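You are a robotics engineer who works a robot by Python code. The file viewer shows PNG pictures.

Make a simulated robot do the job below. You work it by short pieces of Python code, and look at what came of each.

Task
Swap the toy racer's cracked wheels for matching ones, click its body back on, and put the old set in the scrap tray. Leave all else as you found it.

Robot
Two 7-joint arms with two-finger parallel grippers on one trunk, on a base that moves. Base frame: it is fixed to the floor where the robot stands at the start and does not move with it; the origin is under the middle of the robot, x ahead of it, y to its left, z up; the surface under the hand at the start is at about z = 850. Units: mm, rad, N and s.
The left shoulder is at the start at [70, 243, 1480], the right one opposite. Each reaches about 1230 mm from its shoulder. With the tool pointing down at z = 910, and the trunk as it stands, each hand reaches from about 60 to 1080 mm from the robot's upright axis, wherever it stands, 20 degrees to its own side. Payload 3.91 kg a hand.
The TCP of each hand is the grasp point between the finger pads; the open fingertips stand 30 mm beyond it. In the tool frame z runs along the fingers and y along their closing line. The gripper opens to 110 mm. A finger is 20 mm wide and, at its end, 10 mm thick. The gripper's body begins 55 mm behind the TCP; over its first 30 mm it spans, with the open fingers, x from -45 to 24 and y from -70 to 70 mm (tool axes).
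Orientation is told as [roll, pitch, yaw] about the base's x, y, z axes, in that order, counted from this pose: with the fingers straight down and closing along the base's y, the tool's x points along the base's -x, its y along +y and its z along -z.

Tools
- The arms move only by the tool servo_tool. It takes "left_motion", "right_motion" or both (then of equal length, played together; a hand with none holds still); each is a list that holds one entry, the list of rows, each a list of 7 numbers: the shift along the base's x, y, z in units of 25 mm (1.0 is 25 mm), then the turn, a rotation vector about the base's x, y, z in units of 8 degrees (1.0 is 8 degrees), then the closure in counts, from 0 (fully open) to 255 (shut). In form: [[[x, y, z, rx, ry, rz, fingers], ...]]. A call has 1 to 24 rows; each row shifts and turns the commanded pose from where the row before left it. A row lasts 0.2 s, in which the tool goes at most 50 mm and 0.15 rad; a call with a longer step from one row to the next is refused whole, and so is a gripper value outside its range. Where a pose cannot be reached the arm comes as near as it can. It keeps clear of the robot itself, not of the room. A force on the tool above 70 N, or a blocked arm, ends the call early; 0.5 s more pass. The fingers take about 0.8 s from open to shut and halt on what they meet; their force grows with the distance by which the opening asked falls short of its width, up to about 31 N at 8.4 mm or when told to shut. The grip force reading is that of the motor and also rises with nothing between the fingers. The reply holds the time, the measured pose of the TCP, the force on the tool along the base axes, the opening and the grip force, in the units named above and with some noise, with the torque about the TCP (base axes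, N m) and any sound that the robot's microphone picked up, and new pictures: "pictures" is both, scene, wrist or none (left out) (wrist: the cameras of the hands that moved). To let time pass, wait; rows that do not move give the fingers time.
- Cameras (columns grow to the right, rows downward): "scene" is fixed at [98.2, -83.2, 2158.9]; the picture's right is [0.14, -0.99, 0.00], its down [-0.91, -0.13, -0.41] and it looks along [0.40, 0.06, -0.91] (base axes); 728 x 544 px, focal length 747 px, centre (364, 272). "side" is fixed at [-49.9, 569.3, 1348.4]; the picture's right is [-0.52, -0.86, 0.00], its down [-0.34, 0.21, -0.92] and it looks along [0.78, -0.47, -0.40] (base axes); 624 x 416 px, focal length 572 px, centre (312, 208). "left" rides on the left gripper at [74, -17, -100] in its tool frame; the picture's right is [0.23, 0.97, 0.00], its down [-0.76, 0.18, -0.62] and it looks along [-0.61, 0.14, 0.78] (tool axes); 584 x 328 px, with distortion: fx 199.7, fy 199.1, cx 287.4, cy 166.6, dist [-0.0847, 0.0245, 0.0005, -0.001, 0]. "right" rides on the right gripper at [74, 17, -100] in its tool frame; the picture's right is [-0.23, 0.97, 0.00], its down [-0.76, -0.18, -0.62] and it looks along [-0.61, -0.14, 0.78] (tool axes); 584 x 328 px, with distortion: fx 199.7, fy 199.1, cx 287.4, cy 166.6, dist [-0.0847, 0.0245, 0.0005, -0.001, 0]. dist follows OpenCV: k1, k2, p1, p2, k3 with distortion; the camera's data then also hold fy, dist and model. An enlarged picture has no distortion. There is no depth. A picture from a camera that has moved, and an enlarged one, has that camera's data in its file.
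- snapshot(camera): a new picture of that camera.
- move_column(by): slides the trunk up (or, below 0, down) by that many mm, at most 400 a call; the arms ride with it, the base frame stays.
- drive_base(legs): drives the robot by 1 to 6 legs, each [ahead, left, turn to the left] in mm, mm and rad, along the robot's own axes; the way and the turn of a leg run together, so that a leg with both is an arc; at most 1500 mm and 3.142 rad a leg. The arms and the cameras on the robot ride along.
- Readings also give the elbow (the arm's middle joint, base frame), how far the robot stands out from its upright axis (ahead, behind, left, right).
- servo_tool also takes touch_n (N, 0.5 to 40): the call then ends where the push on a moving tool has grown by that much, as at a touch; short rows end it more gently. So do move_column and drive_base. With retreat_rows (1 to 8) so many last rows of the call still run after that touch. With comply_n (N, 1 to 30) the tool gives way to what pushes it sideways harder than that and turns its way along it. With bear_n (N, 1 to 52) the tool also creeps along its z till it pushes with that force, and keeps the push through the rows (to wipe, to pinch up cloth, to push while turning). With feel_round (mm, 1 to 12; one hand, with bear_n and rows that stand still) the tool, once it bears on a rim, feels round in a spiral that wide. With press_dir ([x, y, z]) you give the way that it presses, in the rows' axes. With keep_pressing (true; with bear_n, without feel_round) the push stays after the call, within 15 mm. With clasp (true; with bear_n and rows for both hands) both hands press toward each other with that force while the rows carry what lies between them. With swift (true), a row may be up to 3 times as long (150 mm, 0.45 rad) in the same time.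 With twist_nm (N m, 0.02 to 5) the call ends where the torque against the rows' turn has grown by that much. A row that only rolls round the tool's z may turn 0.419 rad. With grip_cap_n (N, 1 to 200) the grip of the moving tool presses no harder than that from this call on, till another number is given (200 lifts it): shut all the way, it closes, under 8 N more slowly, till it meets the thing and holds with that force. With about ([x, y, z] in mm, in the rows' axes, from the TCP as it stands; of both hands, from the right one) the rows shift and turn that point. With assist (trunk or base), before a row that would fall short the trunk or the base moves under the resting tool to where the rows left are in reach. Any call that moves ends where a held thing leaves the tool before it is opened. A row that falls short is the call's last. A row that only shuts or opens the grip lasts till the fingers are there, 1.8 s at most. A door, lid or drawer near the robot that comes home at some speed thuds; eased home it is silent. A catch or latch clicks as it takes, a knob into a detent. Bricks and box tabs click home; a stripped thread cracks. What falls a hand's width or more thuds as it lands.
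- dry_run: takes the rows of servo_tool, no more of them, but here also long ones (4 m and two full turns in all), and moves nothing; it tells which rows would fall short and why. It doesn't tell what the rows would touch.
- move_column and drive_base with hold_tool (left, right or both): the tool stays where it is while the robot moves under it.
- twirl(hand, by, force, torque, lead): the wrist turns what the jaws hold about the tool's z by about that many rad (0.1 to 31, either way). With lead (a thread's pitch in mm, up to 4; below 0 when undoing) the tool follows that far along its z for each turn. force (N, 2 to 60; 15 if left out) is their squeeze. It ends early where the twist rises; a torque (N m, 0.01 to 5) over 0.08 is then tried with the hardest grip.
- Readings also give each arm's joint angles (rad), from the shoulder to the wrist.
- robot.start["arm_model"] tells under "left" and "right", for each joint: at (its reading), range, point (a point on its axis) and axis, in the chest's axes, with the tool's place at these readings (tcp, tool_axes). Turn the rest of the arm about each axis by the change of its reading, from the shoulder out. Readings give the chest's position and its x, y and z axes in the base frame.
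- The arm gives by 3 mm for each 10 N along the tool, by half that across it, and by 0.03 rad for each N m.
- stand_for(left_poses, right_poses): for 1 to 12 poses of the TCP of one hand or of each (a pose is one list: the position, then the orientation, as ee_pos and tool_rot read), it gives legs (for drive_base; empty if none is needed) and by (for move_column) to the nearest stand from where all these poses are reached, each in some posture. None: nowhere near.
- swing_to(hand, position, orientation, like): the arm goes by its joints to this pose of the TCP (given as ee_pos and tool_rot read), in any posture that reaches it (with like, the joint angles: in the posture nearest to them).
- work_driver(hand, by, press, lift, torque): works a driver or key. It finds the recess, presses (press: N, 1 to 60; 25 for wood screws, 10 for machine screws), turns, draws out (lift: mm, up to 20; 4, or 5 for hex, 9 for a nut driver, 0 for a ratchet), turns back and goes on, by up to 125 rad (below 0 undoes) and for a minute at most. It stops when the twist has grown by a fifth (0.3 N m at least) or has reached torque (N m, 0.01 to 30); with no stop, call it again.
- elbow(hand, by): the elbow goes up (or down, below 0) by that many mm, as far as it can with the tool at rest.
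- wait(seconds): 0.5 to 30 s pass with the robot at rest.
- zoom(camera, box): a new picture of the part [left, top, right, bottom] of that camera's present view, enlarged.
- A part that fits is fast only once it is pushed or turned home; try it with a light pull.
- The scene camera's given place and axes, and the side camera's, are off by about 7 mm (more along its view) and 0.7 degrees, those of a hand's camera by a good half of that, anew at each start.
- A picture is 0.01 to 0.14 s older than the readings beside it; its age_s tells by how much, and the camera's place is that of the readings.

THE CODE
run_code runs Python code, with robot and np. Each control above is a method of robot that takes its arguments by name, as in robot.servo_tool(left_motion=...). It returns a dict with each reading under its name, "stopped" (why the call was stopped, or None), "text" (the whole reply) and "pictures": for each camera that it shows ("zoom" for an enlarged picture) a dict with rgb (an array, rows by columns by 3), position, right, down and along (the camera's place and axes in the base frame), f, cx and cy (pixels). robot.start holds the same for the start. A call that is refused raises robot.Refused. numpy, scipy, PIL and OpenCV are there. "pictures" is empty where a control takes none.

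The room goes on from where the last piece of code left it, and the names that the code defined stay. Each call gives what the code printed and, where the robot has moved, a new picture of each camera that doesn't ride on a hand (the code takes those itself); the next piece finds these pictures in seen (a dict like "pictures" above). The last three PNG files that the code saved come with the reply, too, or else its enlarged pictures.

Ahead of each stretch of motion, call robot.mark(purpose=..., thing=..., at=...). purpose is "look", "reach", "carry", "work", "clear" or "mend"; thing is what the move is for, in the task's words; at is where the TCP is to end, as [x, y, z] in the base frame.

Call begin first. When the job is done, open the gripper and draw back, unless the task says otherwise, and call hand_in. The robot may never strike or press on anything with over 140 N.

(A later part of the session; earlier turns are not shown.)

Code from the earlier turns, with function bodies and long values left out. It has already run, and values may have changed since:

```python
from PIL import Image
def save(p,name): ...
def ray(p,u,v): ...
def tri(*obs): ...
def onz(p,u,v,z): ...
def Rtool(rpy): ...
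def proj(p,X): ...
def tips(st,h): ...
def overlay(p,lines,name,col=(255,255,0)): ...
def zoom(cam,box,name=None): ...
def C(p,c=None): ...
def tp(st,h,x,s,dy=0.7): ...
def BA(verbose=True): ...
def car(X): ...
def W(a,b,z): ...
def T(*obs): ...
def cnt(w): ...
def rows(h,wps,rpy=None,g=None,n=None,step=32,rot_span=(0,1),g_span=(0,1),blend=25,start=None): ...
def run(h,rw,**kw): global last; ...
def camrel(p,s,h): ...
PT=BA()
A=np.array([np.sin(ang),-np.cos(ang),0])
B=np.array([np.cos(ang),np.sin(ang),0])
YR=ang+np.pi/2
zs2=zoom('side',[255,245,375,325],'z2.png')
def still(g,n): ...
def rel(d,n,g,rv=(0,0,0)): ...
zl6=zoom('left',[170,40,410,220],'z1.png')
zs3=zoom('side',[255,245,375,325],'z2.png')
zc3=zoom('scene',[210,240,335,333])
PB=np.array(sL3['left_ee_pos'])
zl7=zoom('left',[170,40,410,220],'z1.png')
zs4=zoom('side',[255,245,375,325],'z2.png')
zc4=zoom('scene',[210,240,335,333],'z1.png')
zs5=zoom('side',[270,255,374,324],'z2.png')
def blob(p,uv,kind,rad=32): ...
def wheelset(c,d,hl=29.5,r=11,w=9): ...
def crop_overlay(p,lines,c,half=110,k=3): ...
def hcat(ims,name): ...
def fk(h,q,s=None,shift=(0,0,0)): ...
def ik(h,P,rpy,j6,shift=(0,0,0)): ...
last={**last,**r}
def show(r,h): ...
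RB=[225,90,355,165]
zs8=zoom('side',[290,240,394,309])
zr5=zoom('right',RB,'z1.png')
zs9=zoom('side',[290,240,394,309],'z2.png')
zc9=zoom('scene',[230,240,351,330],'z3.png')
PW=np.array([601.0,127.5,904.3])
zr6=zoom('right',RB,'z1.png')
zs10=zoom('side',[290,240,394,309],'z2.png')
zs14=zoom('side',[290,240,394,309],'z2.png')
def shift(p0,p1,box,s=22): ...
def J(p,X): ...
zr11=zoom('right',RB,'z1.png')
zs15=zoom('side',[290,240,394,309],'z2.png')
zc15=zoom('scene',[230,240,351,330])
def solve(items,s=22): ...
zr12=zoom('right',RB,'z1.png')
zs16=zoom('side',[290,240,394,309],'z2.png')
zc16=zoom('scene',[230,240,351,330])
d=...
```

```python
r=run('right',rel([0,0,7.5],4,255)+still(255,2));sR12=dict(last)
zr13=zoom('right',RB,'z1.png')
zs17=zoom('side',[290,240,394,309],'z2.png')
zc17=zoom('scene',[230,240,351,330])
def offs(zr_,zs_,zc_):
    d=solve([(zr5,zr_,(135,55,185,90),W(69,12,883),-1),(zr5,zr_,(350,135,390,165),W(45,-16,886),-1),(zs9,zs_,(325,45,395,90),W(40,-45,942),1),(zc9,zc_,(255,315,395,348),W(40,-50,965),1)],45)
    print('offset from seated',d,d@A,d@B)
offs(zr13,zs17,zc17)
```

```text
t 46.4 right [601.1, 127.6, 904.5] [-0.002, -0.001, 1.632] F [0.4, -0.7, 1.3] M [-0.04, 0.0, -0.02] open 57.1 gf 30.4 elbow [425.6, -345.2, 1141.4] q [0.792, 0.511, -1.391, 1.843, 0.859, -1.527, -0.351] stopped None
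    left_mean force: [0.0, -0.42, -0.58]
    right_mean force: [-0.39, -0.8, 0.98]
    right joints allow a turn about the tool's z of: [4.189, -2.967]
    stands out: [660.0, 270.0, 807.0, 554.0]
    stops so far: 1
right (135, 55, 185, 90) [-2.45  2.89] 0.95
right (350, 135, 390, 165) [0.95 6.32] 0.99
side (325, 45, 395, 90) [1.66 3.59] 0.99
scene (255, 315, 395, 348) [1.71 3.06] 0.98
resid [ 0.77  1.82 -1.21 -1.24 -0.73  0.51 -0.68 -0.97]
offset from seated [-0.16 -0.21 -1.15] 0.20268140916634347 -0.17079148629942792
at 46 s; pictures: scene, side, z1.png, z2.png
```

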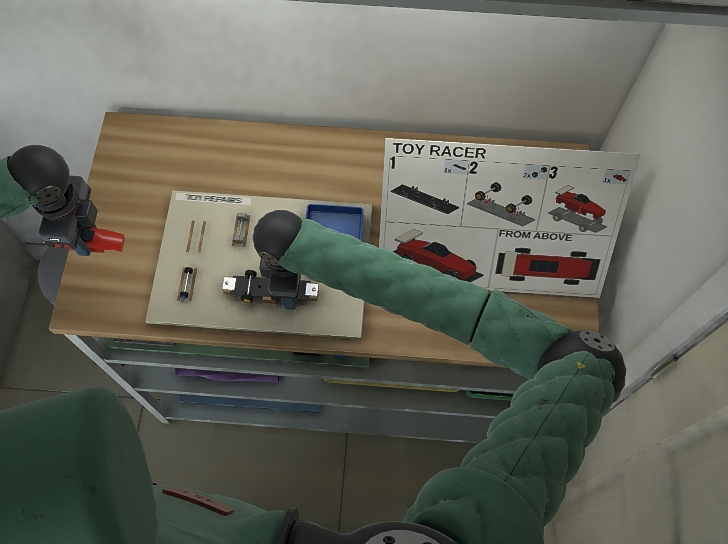

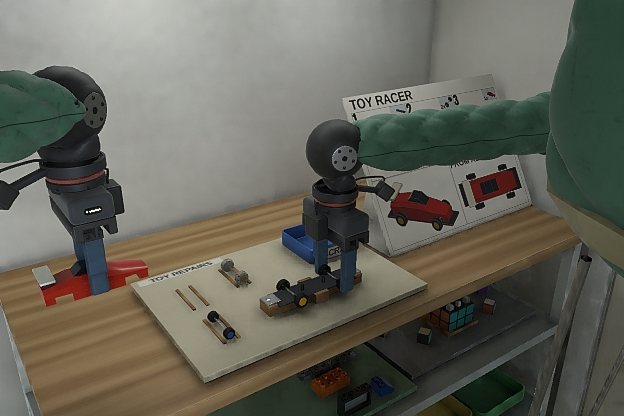

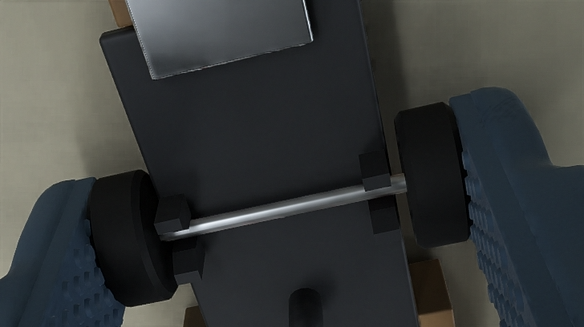

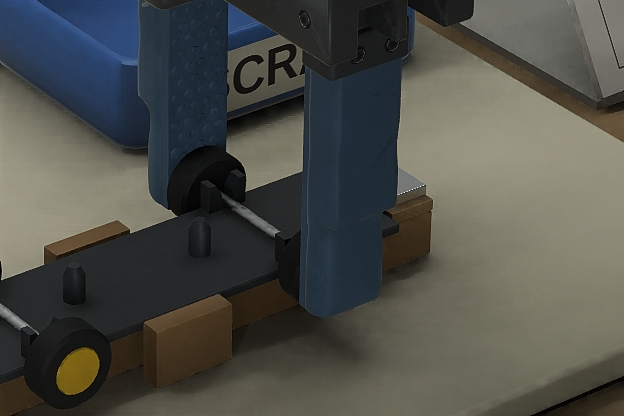

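```python
r=run('right',rel([0,0,2.5],2,255)+still(255,4));sR13=dict(last)
zr14=zoom('right',RB,'z1.png')
zs18=zoom('side',[290,240,394,309],'z2.png')
zc18=zoom('scene',[230,240,351,330])
offs(zr14,zs18,zc18)
```

```text
t 47.7 right [601.3, 126.8, 905.3] [-0.002, -0.001, 1.634] F [-0.7, -0.1, 0.2] M [-0.02, 0.0, -0.01] open 57.1 gf 31.0 elbow [425.8, -346.0, 1144.6] q [0.794, 0.513, -1.389, 1.845, 0.86, -1.529, -0.351] stopped None
    left_mean force: [0.24, 0.15, -0.3]
    right_mean force: [-0.01, -0.02, 0.18]
    right joints allow a turn about the tool's z of: [4.189, -2.967]
    stands out: [660.0, 270.0, 807.0, 555.0]
    stops so far: 1
right (135, 55, 185, 90) [ 3.02 -2.46] 0.97
right (350, 135, 390, 165) [ 3.27 -1.05] 0.97
side (325, 45, 395, 90) [ 0.76 -3.8 ] 0.99
scene (255, 315, 395, 348) [ 1.94 -1.21] 0.98
resid [ 0.66  1.45 -1.08 -0.54 -0.77  0.14 -1.17 -0.93]
offset from seated [ 0.38 -0.23  0.8 ] 0.2574801781502894 0.3610646597153113
at 48 s; pictures: scene, side, z1.png, z2.png
```

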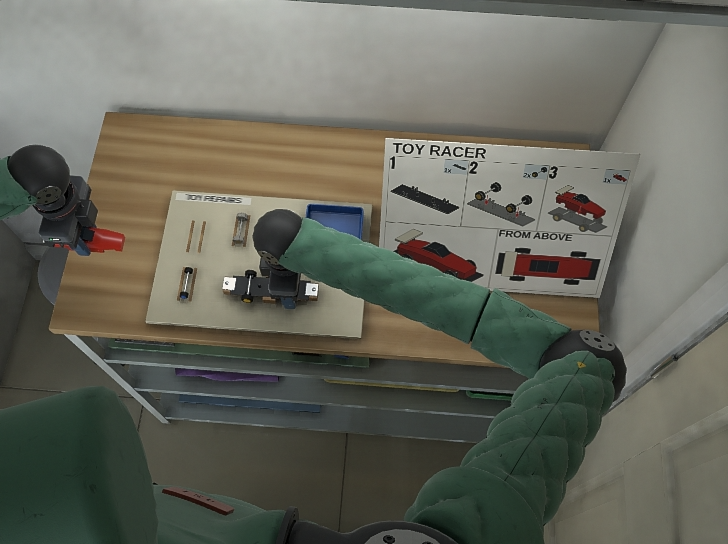

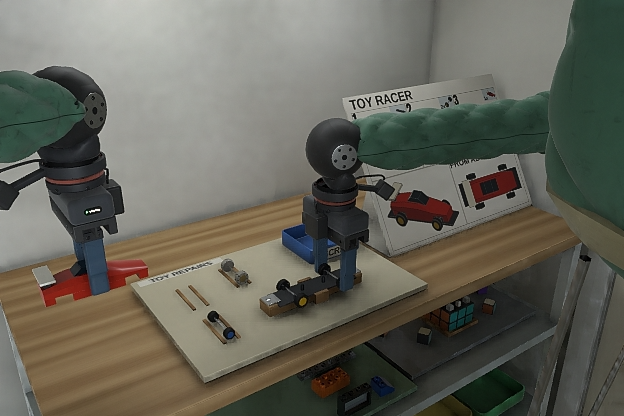

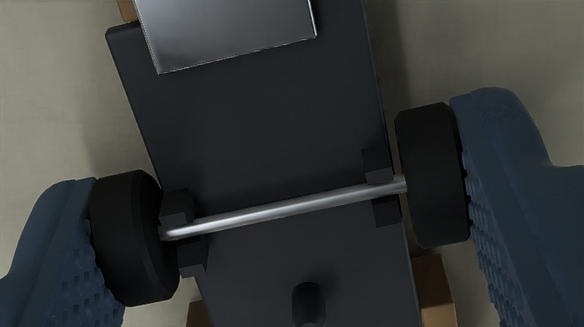

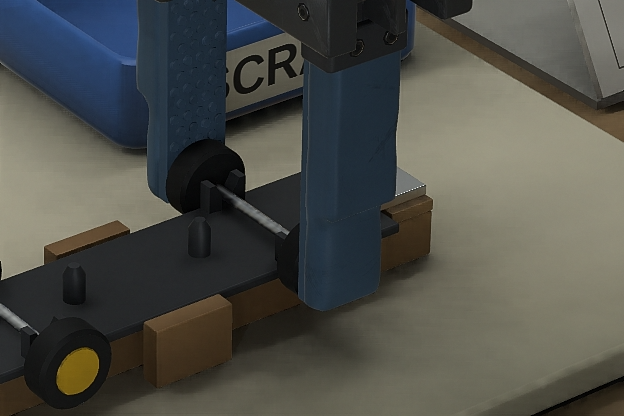

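```python
def big(p,box,k=6,gam=0.5):
    im=Image.fromarray(np.asarray(p['rgb']).astype('uint8')).crop(box);im=im.resize((im.width*k,im.height*k),Image.BICUBIC)
    return im.point(lambda x:min(255,int(255*(x/130)**0.8)))
hcat([big(zs10,(185,150,265,230)),big(zr6,(140,120,230,220),5),big(zr6,(325,80,405,175),5)],'z1.png')
zz=zoom('scene',[386,165,507,255]);big(zz,(20,90,470,330),3).save('z2.png')
for nm,p in (('grip old',zs9),('old out',zs10),('new above',zs14),('pressed',zs16),('eased',zs17),('now',zs18)):
    print(nm,'rear hub',np.round(blob(p,(76,368),'y'),1),'peg',shift(zs8,p,(58,258,92,308))[0],'chassis edge',shift(zs8,p,(110,300,150,335))[0])
zz2=zoom('side',[255,255,335,308]);big(zz2,(60,60,460,416),2).save('z3.png')
```

```text
grip old rear hub [ 76.2 368.2] peg [-0.01  0.04] chassis edge [0.08 0.  ]
old out rear hub [ 75.7 368.4] peg [-0.75  0.18] chassis edge [ 0.29 -0.01]
new above rear hub [ 75.7 368.4] peg [-0.74  0.21] chassis edge [ 0.25 -0.01]
pressed rear hub [ 72.8 364.9] peg [-0.92 -0.53] chassis edge [ 0.01 -0.15]
eased rear hub [ 77.5 370.9] peg [-1.11  0.97] chassis edge [ 0.36 -0.19]
now rear hub [ 77.4 370.9] peg [-1.17  0.94] chassis edge [ 0.35 -0.2 ]
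at 48 s; pictures: z1.png, z2.png, z3.png
```

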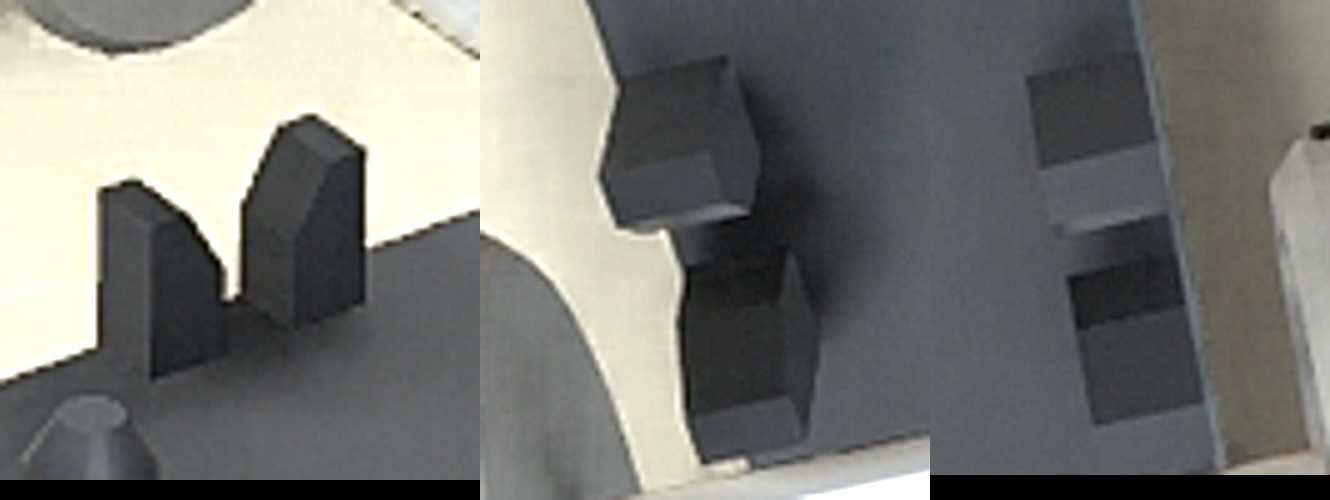

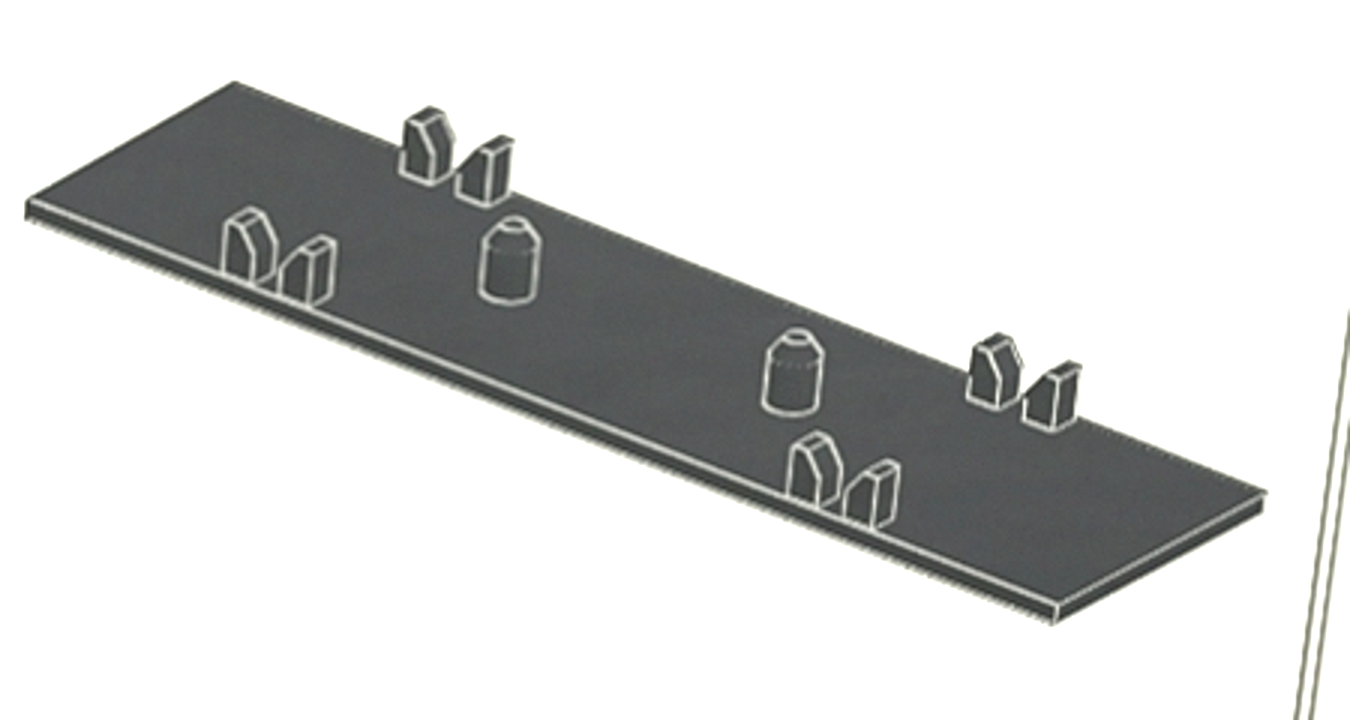

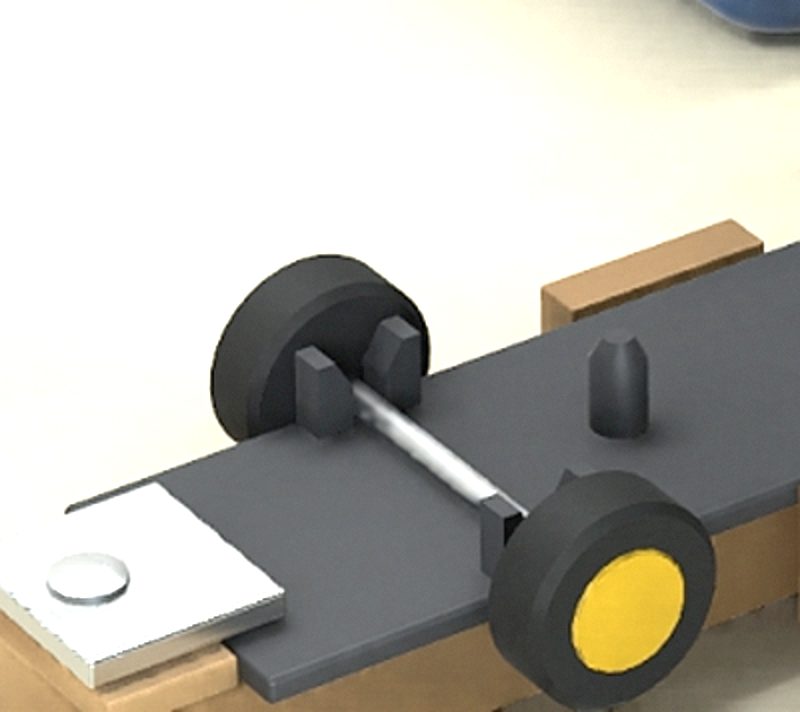

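```python
zo1=zoom('scene',[180,185,301,275]);zo2=zoom('side',[185,240,289,309])
g=np.array([713.4,249.2,873.5])-29.5*B
o1=blob(zo1,proj(C(zo1),g)[0],'o',26);o2=blob(zo2,proj(C(zo2),g)[0],'o',30);HO=T((zo1,*o1),(zo2,*o2));print('old hub',HO,g)
cO=HO[0]+29.5*B if np.linalg.norm(HO[0]-g)<4 else g+29.5*B
robot.mark(purpose='carry',thing="matching wheels",at=[601.2,127,903.8])
r=run('right',rel([0,0,-1.8],2,255))
robot.mark(purpose='clear',thing="matching wheels",at=[601.2,127,903.8])
r=run('right',still(cnt(70),1))
GO=np.array([cO[0],cO[1],897.8]);P0=np.array([601.2,127.1,903.6])
robot.mark(purpose='reach',thing="old set",at=GO.tolist())
r=run('right',rows('right',[P0+[0,0,45],GO+[0,0,48],GO],[0,0,YR],step=24,blend=24,start=P0));sR14=dict(last)
zr15=zoom('right',RB,'z1.png')
zs19=zoom('side',[270,255,374,324],'z2.png')
zc19=zoom('scene',[210,240,335,333],'z3.png')
```

```text
old hub (array([683.72, 247.26, 873.65]), [0.1, 0.1]) [683.96 247.29 873.5 ]
t 48.5 right [601.6, 127.5, 904.4] [-0.002, -0.001, 1.634] F [-0.5, 0.3, -0.1] M [0.01, 0.01, -0.02] open 57.1 gf 30.2 elbow [423.6, -346.5, 1145.9] q [0.792, 0.511, -1.389, 1.843, 0.859, -1.529, -0.351] stopped None
    right joints allow a turn about the tool's z of: [4.189, -2.967]
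    stands out: [660.0, 270.0, 807.0, 554.0]
    stops so far: 1
t 49.3 right [601.9, 127.2, 904.2] [0.0, -0.001, 1.634] F [-0.3, -0.8, -0.1] M [0.01, 0.01, 0.01] open 70.2 gf 0.0 elbow [423.6, -346.5, 1145.9] q [0.792, 0.511, -1.389, 1.843, 0.86, -1.529, -0.351] stopped None
    left_mean force: [-0.03, 0.25, -0.3]
    right_mean force: [-0.23, -0.14, -0.01]
    right joints allow a turn about the tool's z of: [4.189, -2.967]
    stands out: [660.0, 270.0, 807.0, 554.0]
    stops so far: 1
t 52.5 right [712.3, 248.6, 898.6] [0.0, -0.001, 1.634] F [0.5, 0.1, 0.3] M [-0.01, 0.01, 0.02] open 70.2 gf 0.0 elbow [487.8, -203.0, 1148.9] q [0.883, 0.237, -1.375, 1.466, 0.901, -1.504, -0.45] stopped None
    right joints allow a turn about the tool's z of: [4.014, -2.618]
    stands out: [770.0, 270.0, 809.0, 415.0]
    stops so far: 1
at 53 s; pictures: scene, side, z1.png, z2.png, z3.png
```

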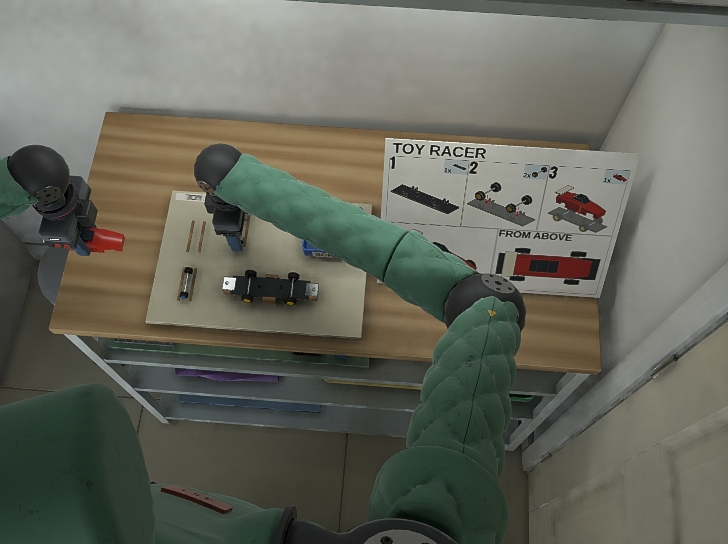

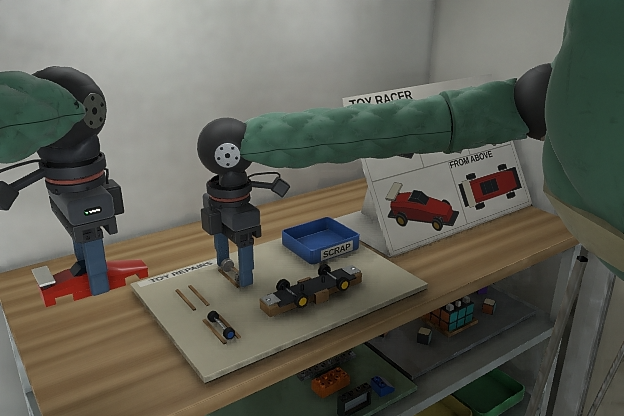

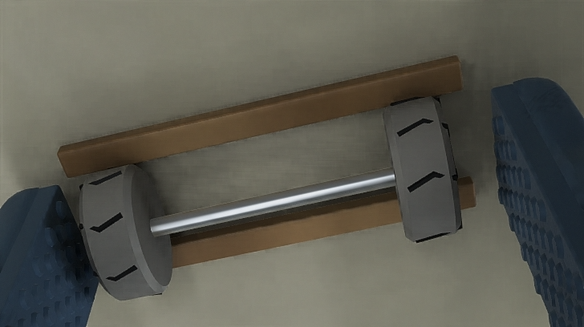

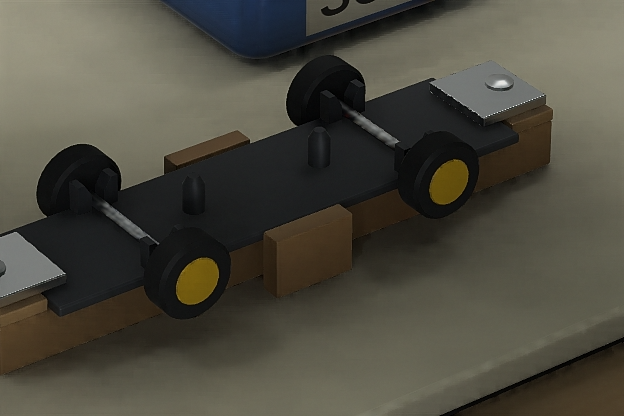

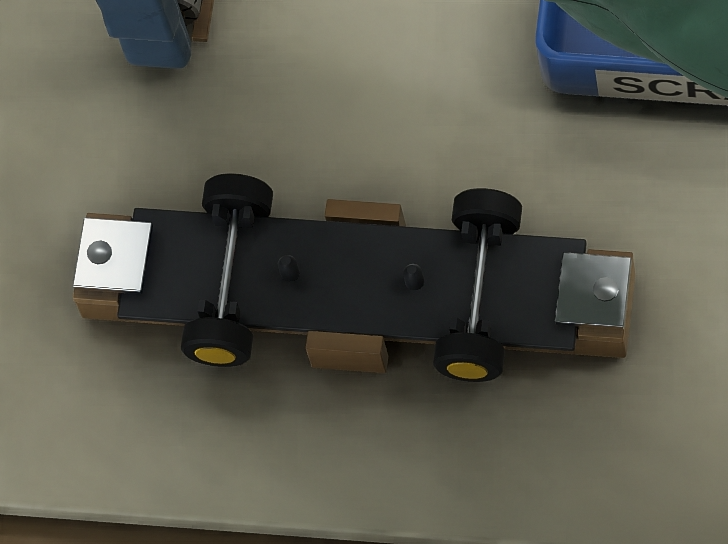

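```python
r=run('right',rel(1.5*B,1,cnt(66))+still(255,2))
YT=np.radians(48);WT=np.array([734,69,955.])
print([ik('right',WT,[0,0,YT],j)[1].round(0).tolist() for j in(-1.6,-1.5)])
robot.mark(purpose='carry',thing="old set",at=WT.tolist())
P0=np.array([713.7,248.9,898.3])
if 55<last['right_opening']<60:
    r=run('right',rows('right',[[P0[0],P0[1],955],WT],[0,0,YT],step=24,blend=28,rot_span=(0.12,0.95),start=P0))
zr16=zoom('right',[150,30,440,220],'z1.png')
zs20=zoom('side',[270,255,374,324])
zb2=zoom('side',[25,240,155,327],'z2.png')
zb3=zoom('left',[220,25,380,215],'z3.png')
o1=blob(zc19,(215,355),'y');o2=blob(zs19,(197,281),'y');print('rear hub',car(T((zc19,*o1),(zs19,*o2))[0]))
o1=blob(zc19,(467,371),'y');o2=blob(zs19,(449,182),'y');print('front hub',car(T((zc19,*o1),(zs19,*o2))[0]))
d=solve([(zc4,zc19,(275,250,306,286),W(-20,0,886),1),(zc4,zc19,(400,258,431,295),W(20,0,886),1),(zs5,zs19,(178,168,213,218),W(-20,0,886),1),(zs5,zs19,(305,128,337,172),W(20,0,886),1)],8);print('chassis moved',d)
```

```text
t 53.6 right [713.9, 249.9, 897.5] [0.001, 0.003, 1.633] F [-0.6, -0.2, 2.3] M [0.01, 0.01, 0.02] open 57.3 gf 31.1 elbow [489.0, -200.0, 1147.7] q [0.885, 0.234, -1.374, 1.459, 0.904, -1.506, -0.454] stopped None
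    left_mean force: [-0.23, 0.07, -0.26]
    right_mean force: [-0.55, 0.19, 1.01]
    right joints allow a turn about the tool's z of: [4.014, -2.618]
    stands out: [772.0, 270.0, 808.0, 413.0]
    stops so far: 1
[[438.0, -335.0, 1153.0], [466.0, -350.0, 1200.0]]
t 56.4 right [735.0, 68.1, 954.6] [0.001, -0.001, 0.846] F [-0.6, -0.2, -0.1] M [-0.01, 0.03, 0.04] open 57.3 gf 31.0 elbow [431.7, -338.9, 1147.6] q [0.796, 0.496, -1.145, 1.669, 0.904, -1.616, 0.161] stopped None
    right joints allow a turn about the tool's z of: [3.491, -3.316]
    stands out: [792.0, 270.0, 807.0, 562.0]
    stops so far: 1
rear hub [-39.89 -31.27 881.4 ]
front hub [ 40.02 -30.19 881.37]
scene (275, 250, 306, 286) [-1.54  2.33] 0.81
scene (400, 258, 431, 295) [-1.91  0.87] 0.69
side (178, 168, 213, 218) [-1.69  1.44] 0.93
side (305, 128, 337, 172) [-1.86  1.38] 0.9
resid [-0.56 -1.33 -0.2   0.13  0.38  0.27  0.66  0.26]
chassis moved [-0.39  0.62 -0.11]
at 56 s; pictures: scene, side, z1.png, z2.png, z3.png
```

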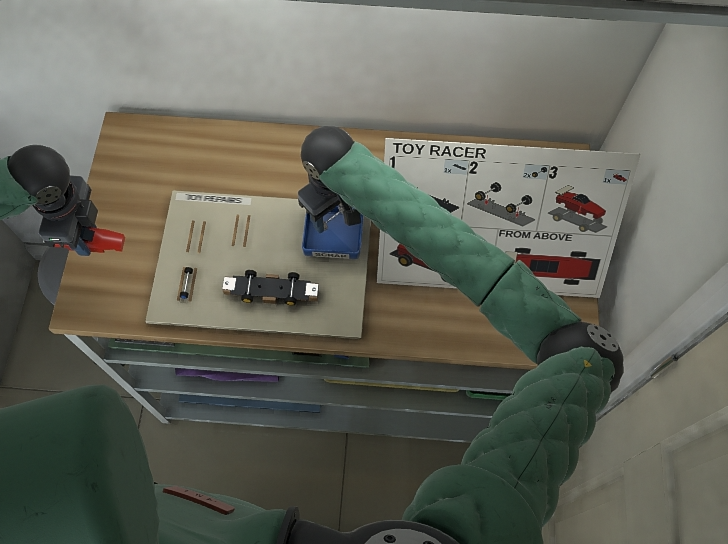

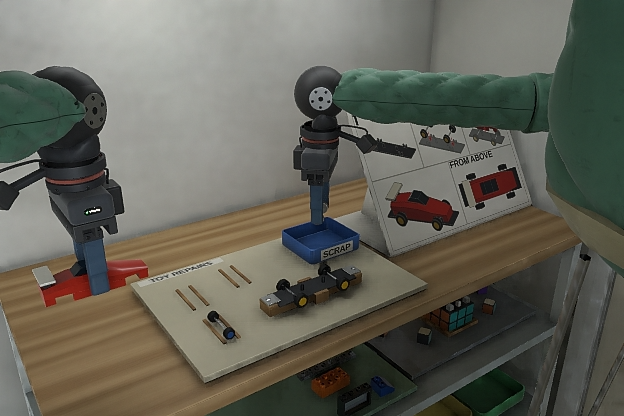

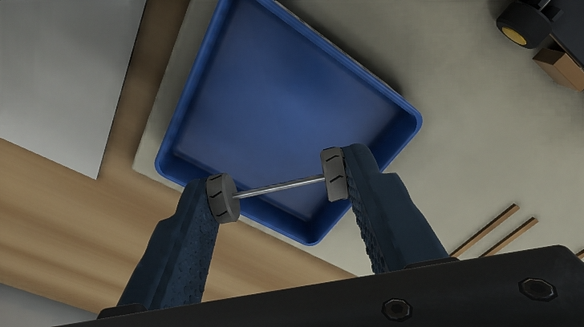

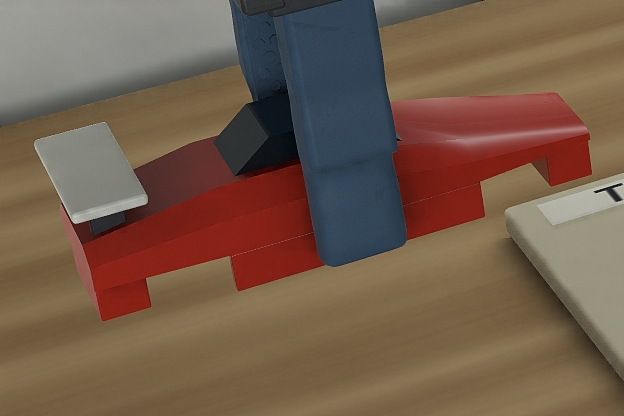

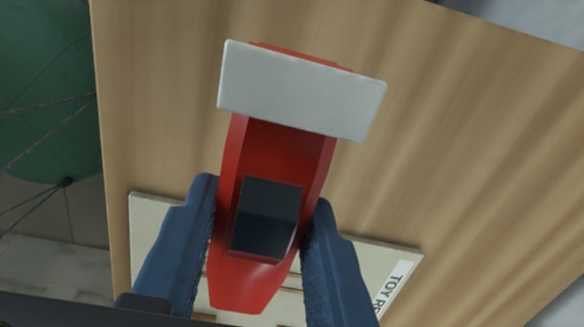

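```python
robot.mark(purpose='carry',thing="toy racer's body",at=PB.tolist())
P0=np.array(last['left_ee_pos']);print(P0)
G=np.array([598.6,167.2,945.0])
r=run('left',rows('left',[[G[0],G[1]+12,975],G],[-0.006,-0.002,-1.504],step=28,blend=28,start=(P0+[600,480.7,1010.7])/2));sL5=dict(last)
zl8=zoom('left',[170,40,410,220],'z1.png')
zs21=zoom('side',[255,245,375,325],'z2.png')
zc21=zoom('scene',[210,240,335,333],'z3.png')
print('body in hand',shift(zl7,zl8,(250,150,330,250),6))
d=solve([(zs4,zs21,(95,50,205,125),W(-55,-5,943),1),(zs4,zs21,(420,15,490,60),W(55,-5,924),1),(zl7,zl8,(480,40,530,80),PT['rail b near'],-1)]);print('offset from lifted ref',d)
```

```text
[ 600.6  480.9 1010.4]
t 60.2 left [597.3, 167.0, 945.4] [-0.007, -0.003, -1.504] F [0.9, -0.4, 0.7] M [0.01, 0.0, 0.02] open 37.4 gf 31.1 elbow [389.7, 624.7, 1123.2] q [0.707, 0.552, -1.229, 1.932, 0.843, -1.649, -0.284] stopped None
    left joints allow a turn about the tool's z of: [2.967, -3.84]
    stands out: [792.0, 270.0, 584.0, 564.0]
    stops so far: 1
body in hand (array([-0.  ,  0.06], dtype=float32), 0.94)
side (95, 50, 205, 125) [4.25 0.88] 1.0
side (420, 15, 490, 60) [ 0.18 -0.62] 0.97
left (480, 40, 530, 80) [2.17 0.33] 0.99
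resid [-1.95 -0.55  2.18  0.9  -0.43 -0.43]
offset from lifted ref [-0.87 -0.27  0.23]
at 60 s; pictures: scene, side, z1.png, z2.png, z3.png
```

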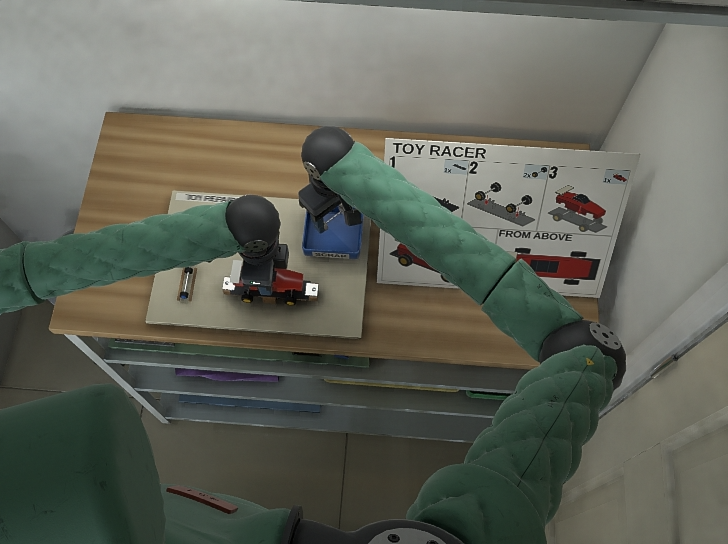

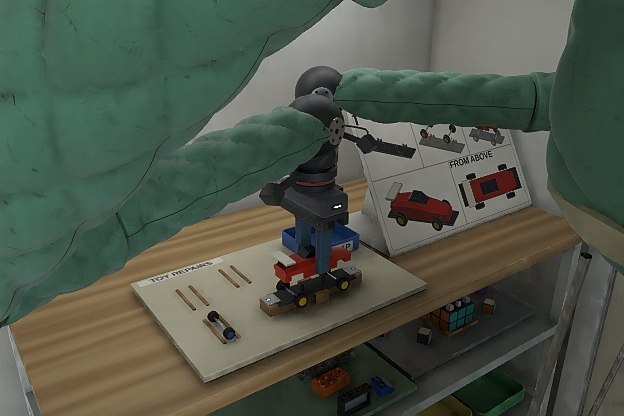

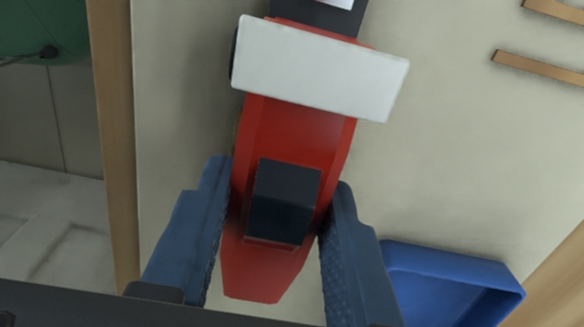

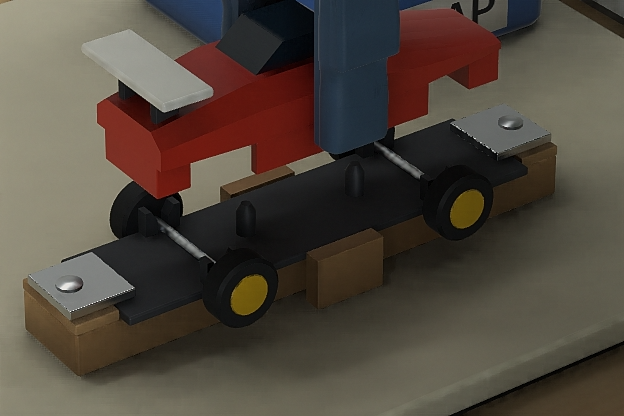

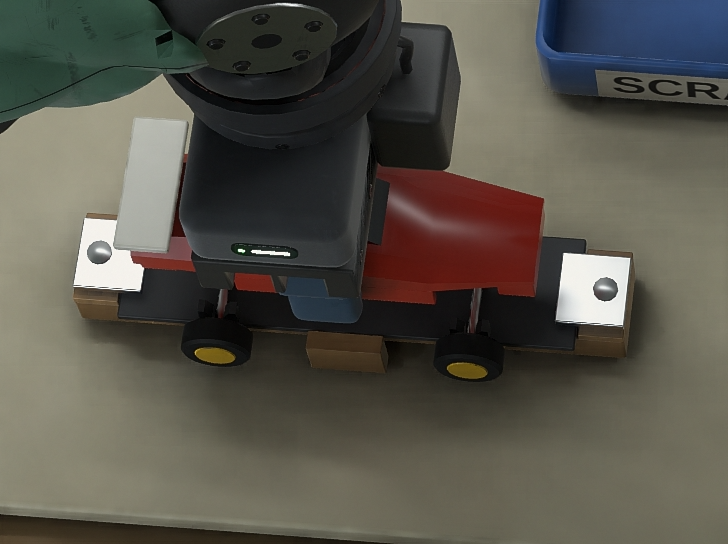

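```python
r=run('left',rel([0.9,1.1,-19],4,255));sL6=dict(last)
zl9=zoom('left',[170,40,410,220],'z1.png')
zs22=zoom('side',[255,245,375,325],'z2.png')
zc22=zoom('scene',[210,240,335,333],'z3.png')
def offb(zl_,zs_,zc_):
    d=solve([(zs3,zs_,(78,122,170,170),W(-55,5,913),1),(zc3,zc_,(140,150,175,200),W(-58,15,913),1),(zl6,zl_,(518,58,555,90),PT['rail b near'],-1)],55);print('offset from seated',d);return d
d=offb(zl9,zs22,zc22)
```

```text
t 61.5 left [597.6, 169.3, 926.0] [-0.003, -0.002, -1.505] F [0.4, 0.0, -1.0] M [-0.02, -0.05, 0.04] open 37.4 gf 31.3 elbow [386.7, 624.9, 1119.1] q [0.693, 0.552, -1.239, 1.909, 0.826, -1.621, -0.297] stopped None
    left joints allow a turn about the tool's z of: [2.967, -4.189]
    stands out: [792.0, 270.0, 584.0, 564.0]
    stops so far: 1
side (78, 122, 170, 170) [ -0.2  -35.31] 0.8
scene (140, 150, 175, 200) [-10.73 -12.49] 0.97
left (518, 58, 555, 90) [-14.84  -3.32] 0.98
resid [-0.8  -0.12 -0.08  0.65  0.11 -0.83]
offset from seated [-1.85  1.01 12.98]
at 61 s; pictures: scene, side, z1.png, z2.png, z3.png
```

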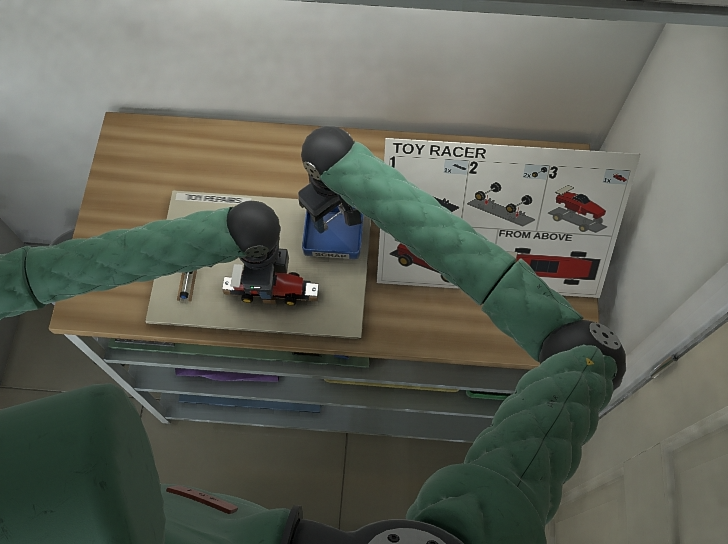

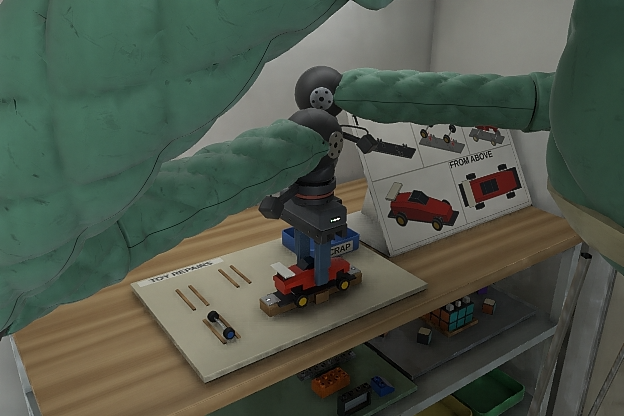

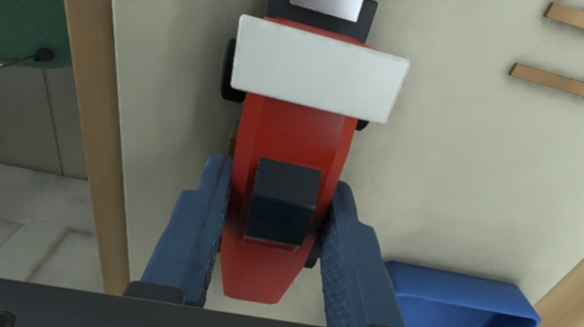

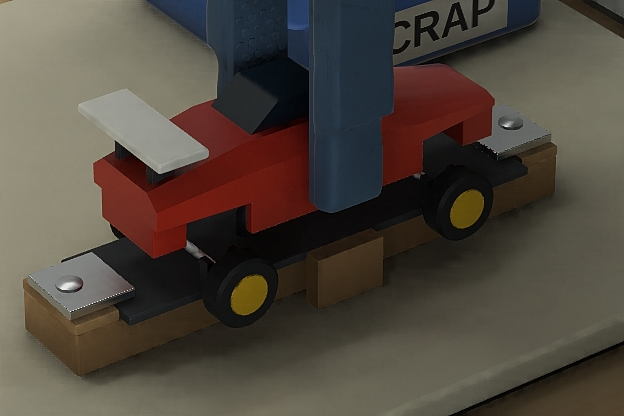

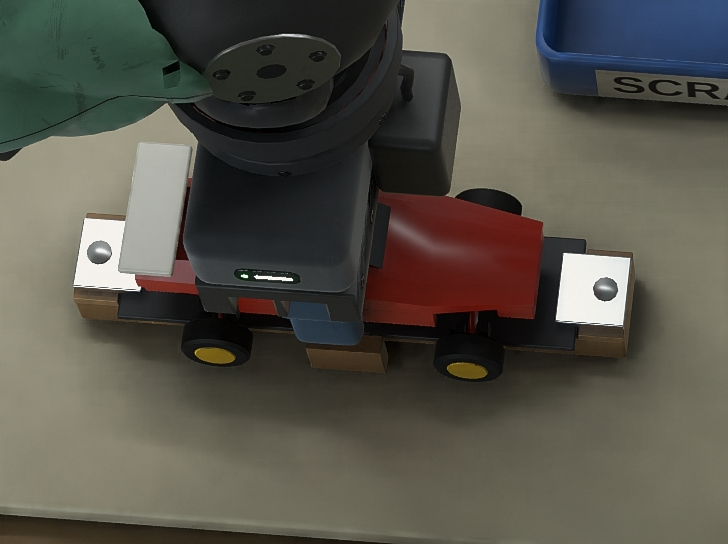

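```python
robot.mark(purpose='work',thing="toy racer's body",at=PB.tolist())
r=run('left',rel([1.2,-0.8,-2],1,255)+rel([0,0,-7],3,255)+rel([0,0,-10],7,255),touch_n=18);sL7=dict(last)
zl10=zoom('left',[170,40,410,220],'z1.png')
zs23=zoom('side',[255,245,375,325],'z2.png')
zc23=zoom('scene',[210,240,335,333],'z3.png')
d=offb(zl10,zs23,zc23)
```

```text
t 64.0 left [599.0, 167.7, 912.2] [-0.002, -0.004, -1.505] F [-2.5, 1.9, 13.4] M [-0.03, 0.02, -0.01] open 37.4 gf 31.2 elbow [383.6, 621.4, 1116.9] q [0.684, 0.546, -1.244, 1.883, 0.813, -1.6, -0.309] stopped None
    left joints allow a turn about the tool's z of: [2.967, -4.189]
    stands out: [791.0, 270.0, 581.0, 564.0]
    heard: snap
    stops so far: 1
side (78, 122, 170, 170) [0.76 2.29] 0.87
scene (140, 150, 175, 200) [-0.67  1.28] 0.98
left (518, 58, 555, 90) [0.33 0.81] 0.99
resid [-0.66 -0.4   0.21  0.11  0.67  0.11]
offset from seated [-0.31  0.15 -0.42]
at 64 s; pictures: scene, side, z1.png, z2.png, z3.png
```

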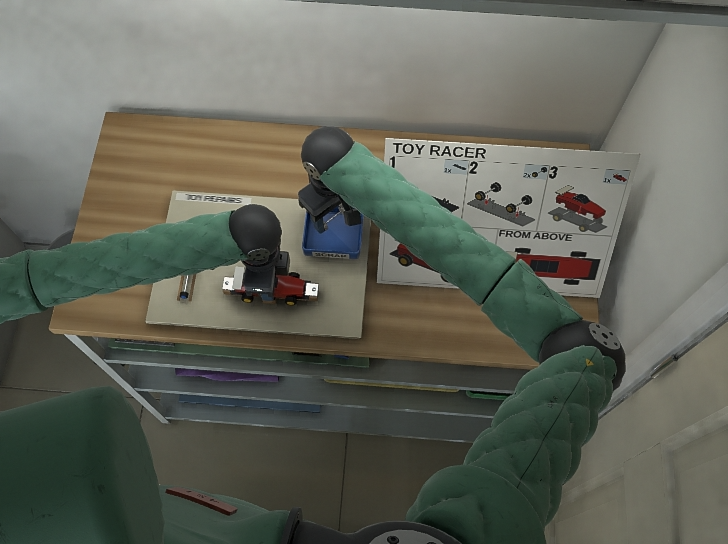

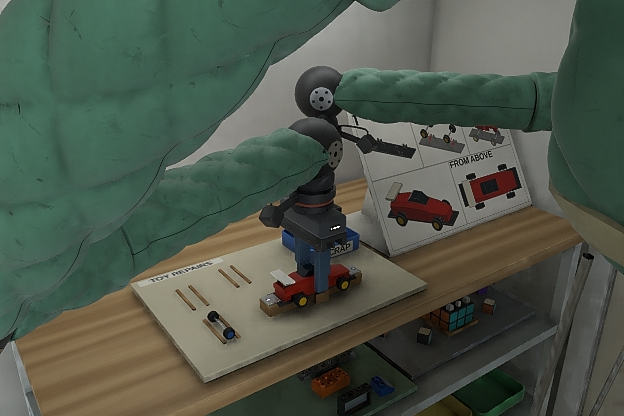

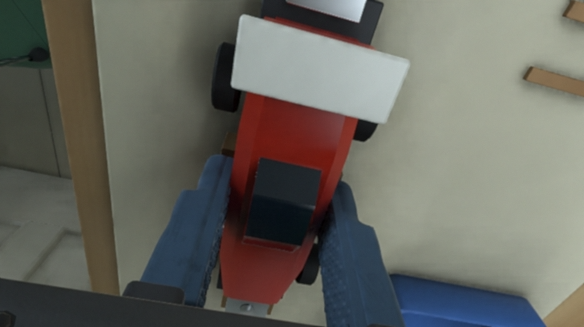

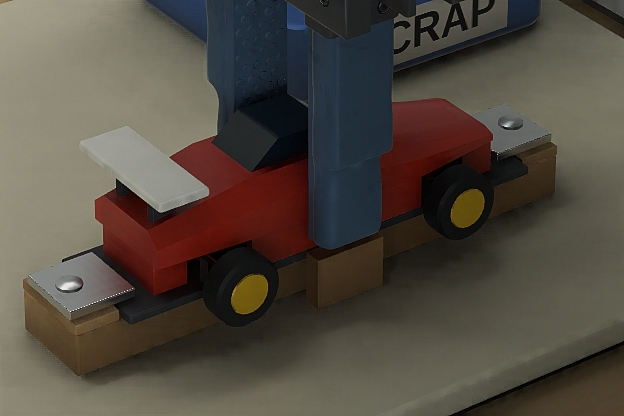

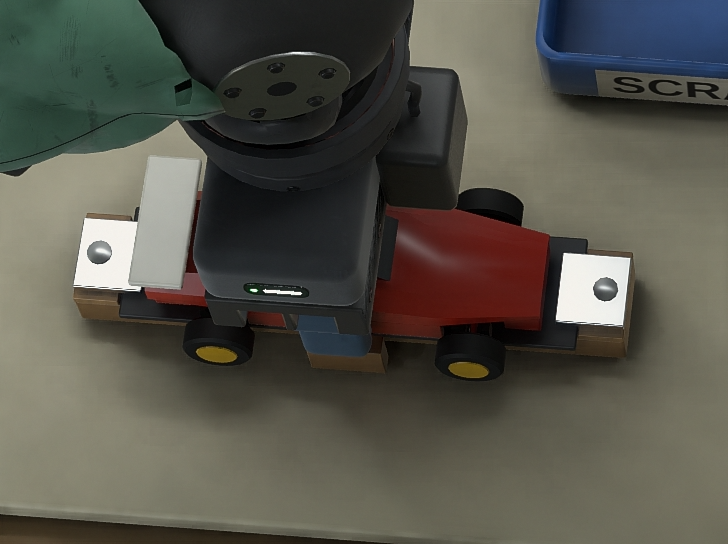

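```python
r=run('left',rel([-0.3,0.3,7.0],4,255)+still(255,3));sL8=dict(last)
zl11=zoom('left',[170,40,410,220])
zs24=zoom('side',[255,245,375,325],'z2.png')
zc24=zoom('scene',[210,240,335,333])
d=offb(zl11,zs24,zc24)
```

```text
t 65.5 left [598.5, 168.0, 912.7] [-0.003, -0.004, -1.506] F [1.0, -0.4, -5.0] M [-0.06, -0.07, -0.07] open 37.4 gf 31.2 elbow [382.2, 623.1, 1117.3] q [0.684, 0.548, -1.244, 1.89, 0.813, -1.602, -0.305] stopped None
    left_mean force: [0.72, 0.32, -3.84]
    right_mean force: [0.18, 0.2, -0.03]
    left joints allow a turn about the tool's z of: [2.967, -4.189]
    stands out: [792.0, 270.0, 582.0, 564.0]
    heard: pop
    stops so far: 1
side (78, 122, 170, 170) [0.37 2.  ] 0.86
scene (140, 150, 175, 200) [-2.01  1.88] 0.98
left (518, 58, 555, 90) [0.06 1.51] 0.98
resid [-0.56 -0.39  0.22 -0.    0.69  0.23]
offset from seated [-0.69  0.44 -0.05]
at 66 s; pictures: scene, side, z2.png
```

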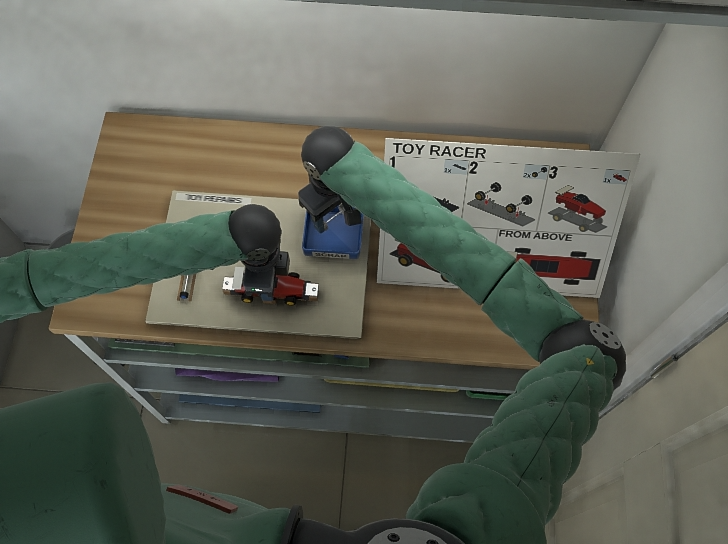

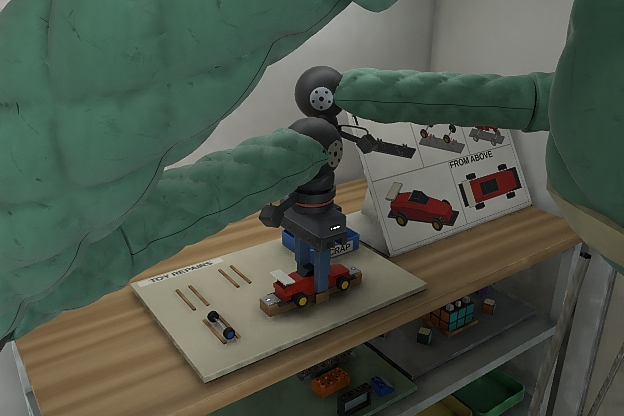

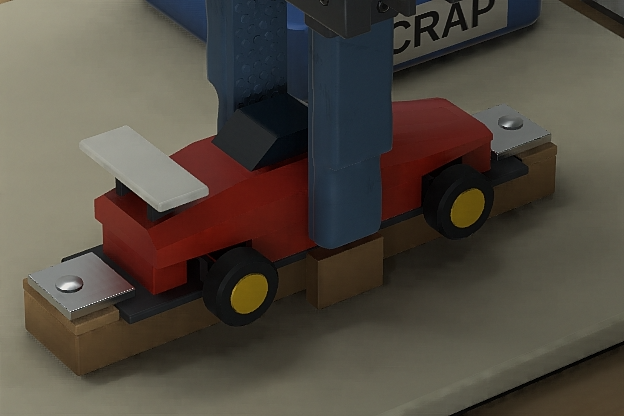

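```python
print(r['text'])
r=robot.wait(seconds=0.5);last={**last,**r};show(r,'left')
zs25=zoom('side',[255,245,375,325])
for nm,p in (('before grip',zs2),('gripped',zs3),('pressed',zs23),('pulled',zs24),('now',zs25)):
    print(nm,'wing',shift(zs2,p,(76,122,140,165),8)[0],'tail',shift(zs2,p,(88,190,125,235),8)[0],'nose',shift(zs2,p,(415,92,470,112),8)[0],'chassis rear',shift(zs2,p,(135,305,175,328),8)[0],'chassis front',shift(zs2,p,(500,163,532,185),8)[0],'hubs',np.round(blob(p,(247,293),'y'),1),np.round(blob(p,(465,210),'o',22),1))
o=Image.new('RGB',(1500,1200))
for i,p in enumerate((zs2,zs23,zs25)):
    o.paste(big(p,(90,240,210,340),4),(0,400*i));o.paste(big(p,(260,210,340,310),4),(490,400*i));o.paste(big(p,(375,140,540,240),4),(820,400*i))
o.save('z1.png')
```

```text
t: 65.5
left_ee_pos: [598.5, 168.0, 912.7]
left_tool_rot: [-0.003, -0.004, -1.506]
left_wrist_force: [1.0, -0.4, -5.0]
left_mean force: [0.72, 0.32, -3.84]
left_moment: [-0.06, -0.07, -0.07]
left_opening: 37.4
left_gripper_force: 31.2
left_joint angles: [0.684, 0.548, -1.244, 1.89, 0.813, -1.602, -0.305]
left_elbow: [382.2, 623.1, 1117.3]
right_ee_pos: [733.9, 68.7, 955.1]
right_tool_rot: [0.001, -0.003, 0.846]
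right_wrist_force: [-0.5, -0.1, 0.2]
right_mean force: [0.18, 0.2, -0.03]
right_moment: [-0.03, 0.02, 0.01]
right_opening: 57.3
right_gripper_force: 31.4
right_joint angles: [0.805, 0.497, -1.155, 1.672, 0.909, -1.613, 0.168]
right_elbow: [434.2, -338.7, 1152.1]
left joints allow a turn about the tool's z of: [2.967, -4.189]
trunk travel left (down, up): [-926.0, 14.0]
robot x, y, heading: [-5.4, 132.8, -0.001]
stands out: [792.0, 270.0, 582.0, 564.0]
chest position: [14.4, 131.5, 1479.5]
chest axes: [[1.0, 0.0003, -0.0094], [-0.0003, 1.0, -0.0001], [0.0094, 0.0001, 1.0]]
heard: pop
stops so far: 1
t 66.0 left [599.2, 169.2, 914.4] [-0.007, 0.0, -1.503] F [0.3, -0.3, 0.3] M [0.0, -0.01, 0.0] open 37.4 gf 31.1 elbow [382.2, 623.1, 1117.3] q [0.686, 0.548, -1.244, 1.89, 0.815, -1.607, -0.305] stopped None
    left_mean force: [-0.08, -0.13, 0.13]
    right_mean force: [0.55, -0.04, -0.05]
    stands out: [792.0, 270.0, 581.0, 564.0]
    stops so far: 1
before grip wing [-0. -0.] tail [-0.01  0.02] nose [ 0. -0.] chassis rear [-0.   -0.01] chassis front [ 0.01 -0.01] hubs [245.3 291.8] [463.8 208.5]
gripped wing [-0.2  -1.22] tail [ 1.08 -1.64] nose [ 1.48 -0.41] chassis rear [-0.65 -0.88] chassis front [ 0.77 -0.92] hubs [246.8 290.2] [465.1 207.6]
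pressed wing [0.2  1.05] tail [1.23 0.15] nose [0.74 0.31] chassis rear [2.21 0.06] chassis front [ 0.78 -0.07] hubs [249.3 293.7] [466.7 208.4]
pulled wing [-1.82  1.24] tail [ 0.82 -0.42] nose [ 1.3  -0.09] chassis rear [ 3.15 -0.94] chassis front [ 0.97 -0.24] hubs [249.  293.1] [466.8 208.3]
now wing [ 0.12 -4.99] tail [ 0.93 -5.89] nose [ 2.61 -4.11] chassis rear [ 6.71 -1.09] chassis front [0.97 0.91] hubs [249.1 294.5] [466.9 209.2]
at 66 s; pictures: scene, side, z1.png
```

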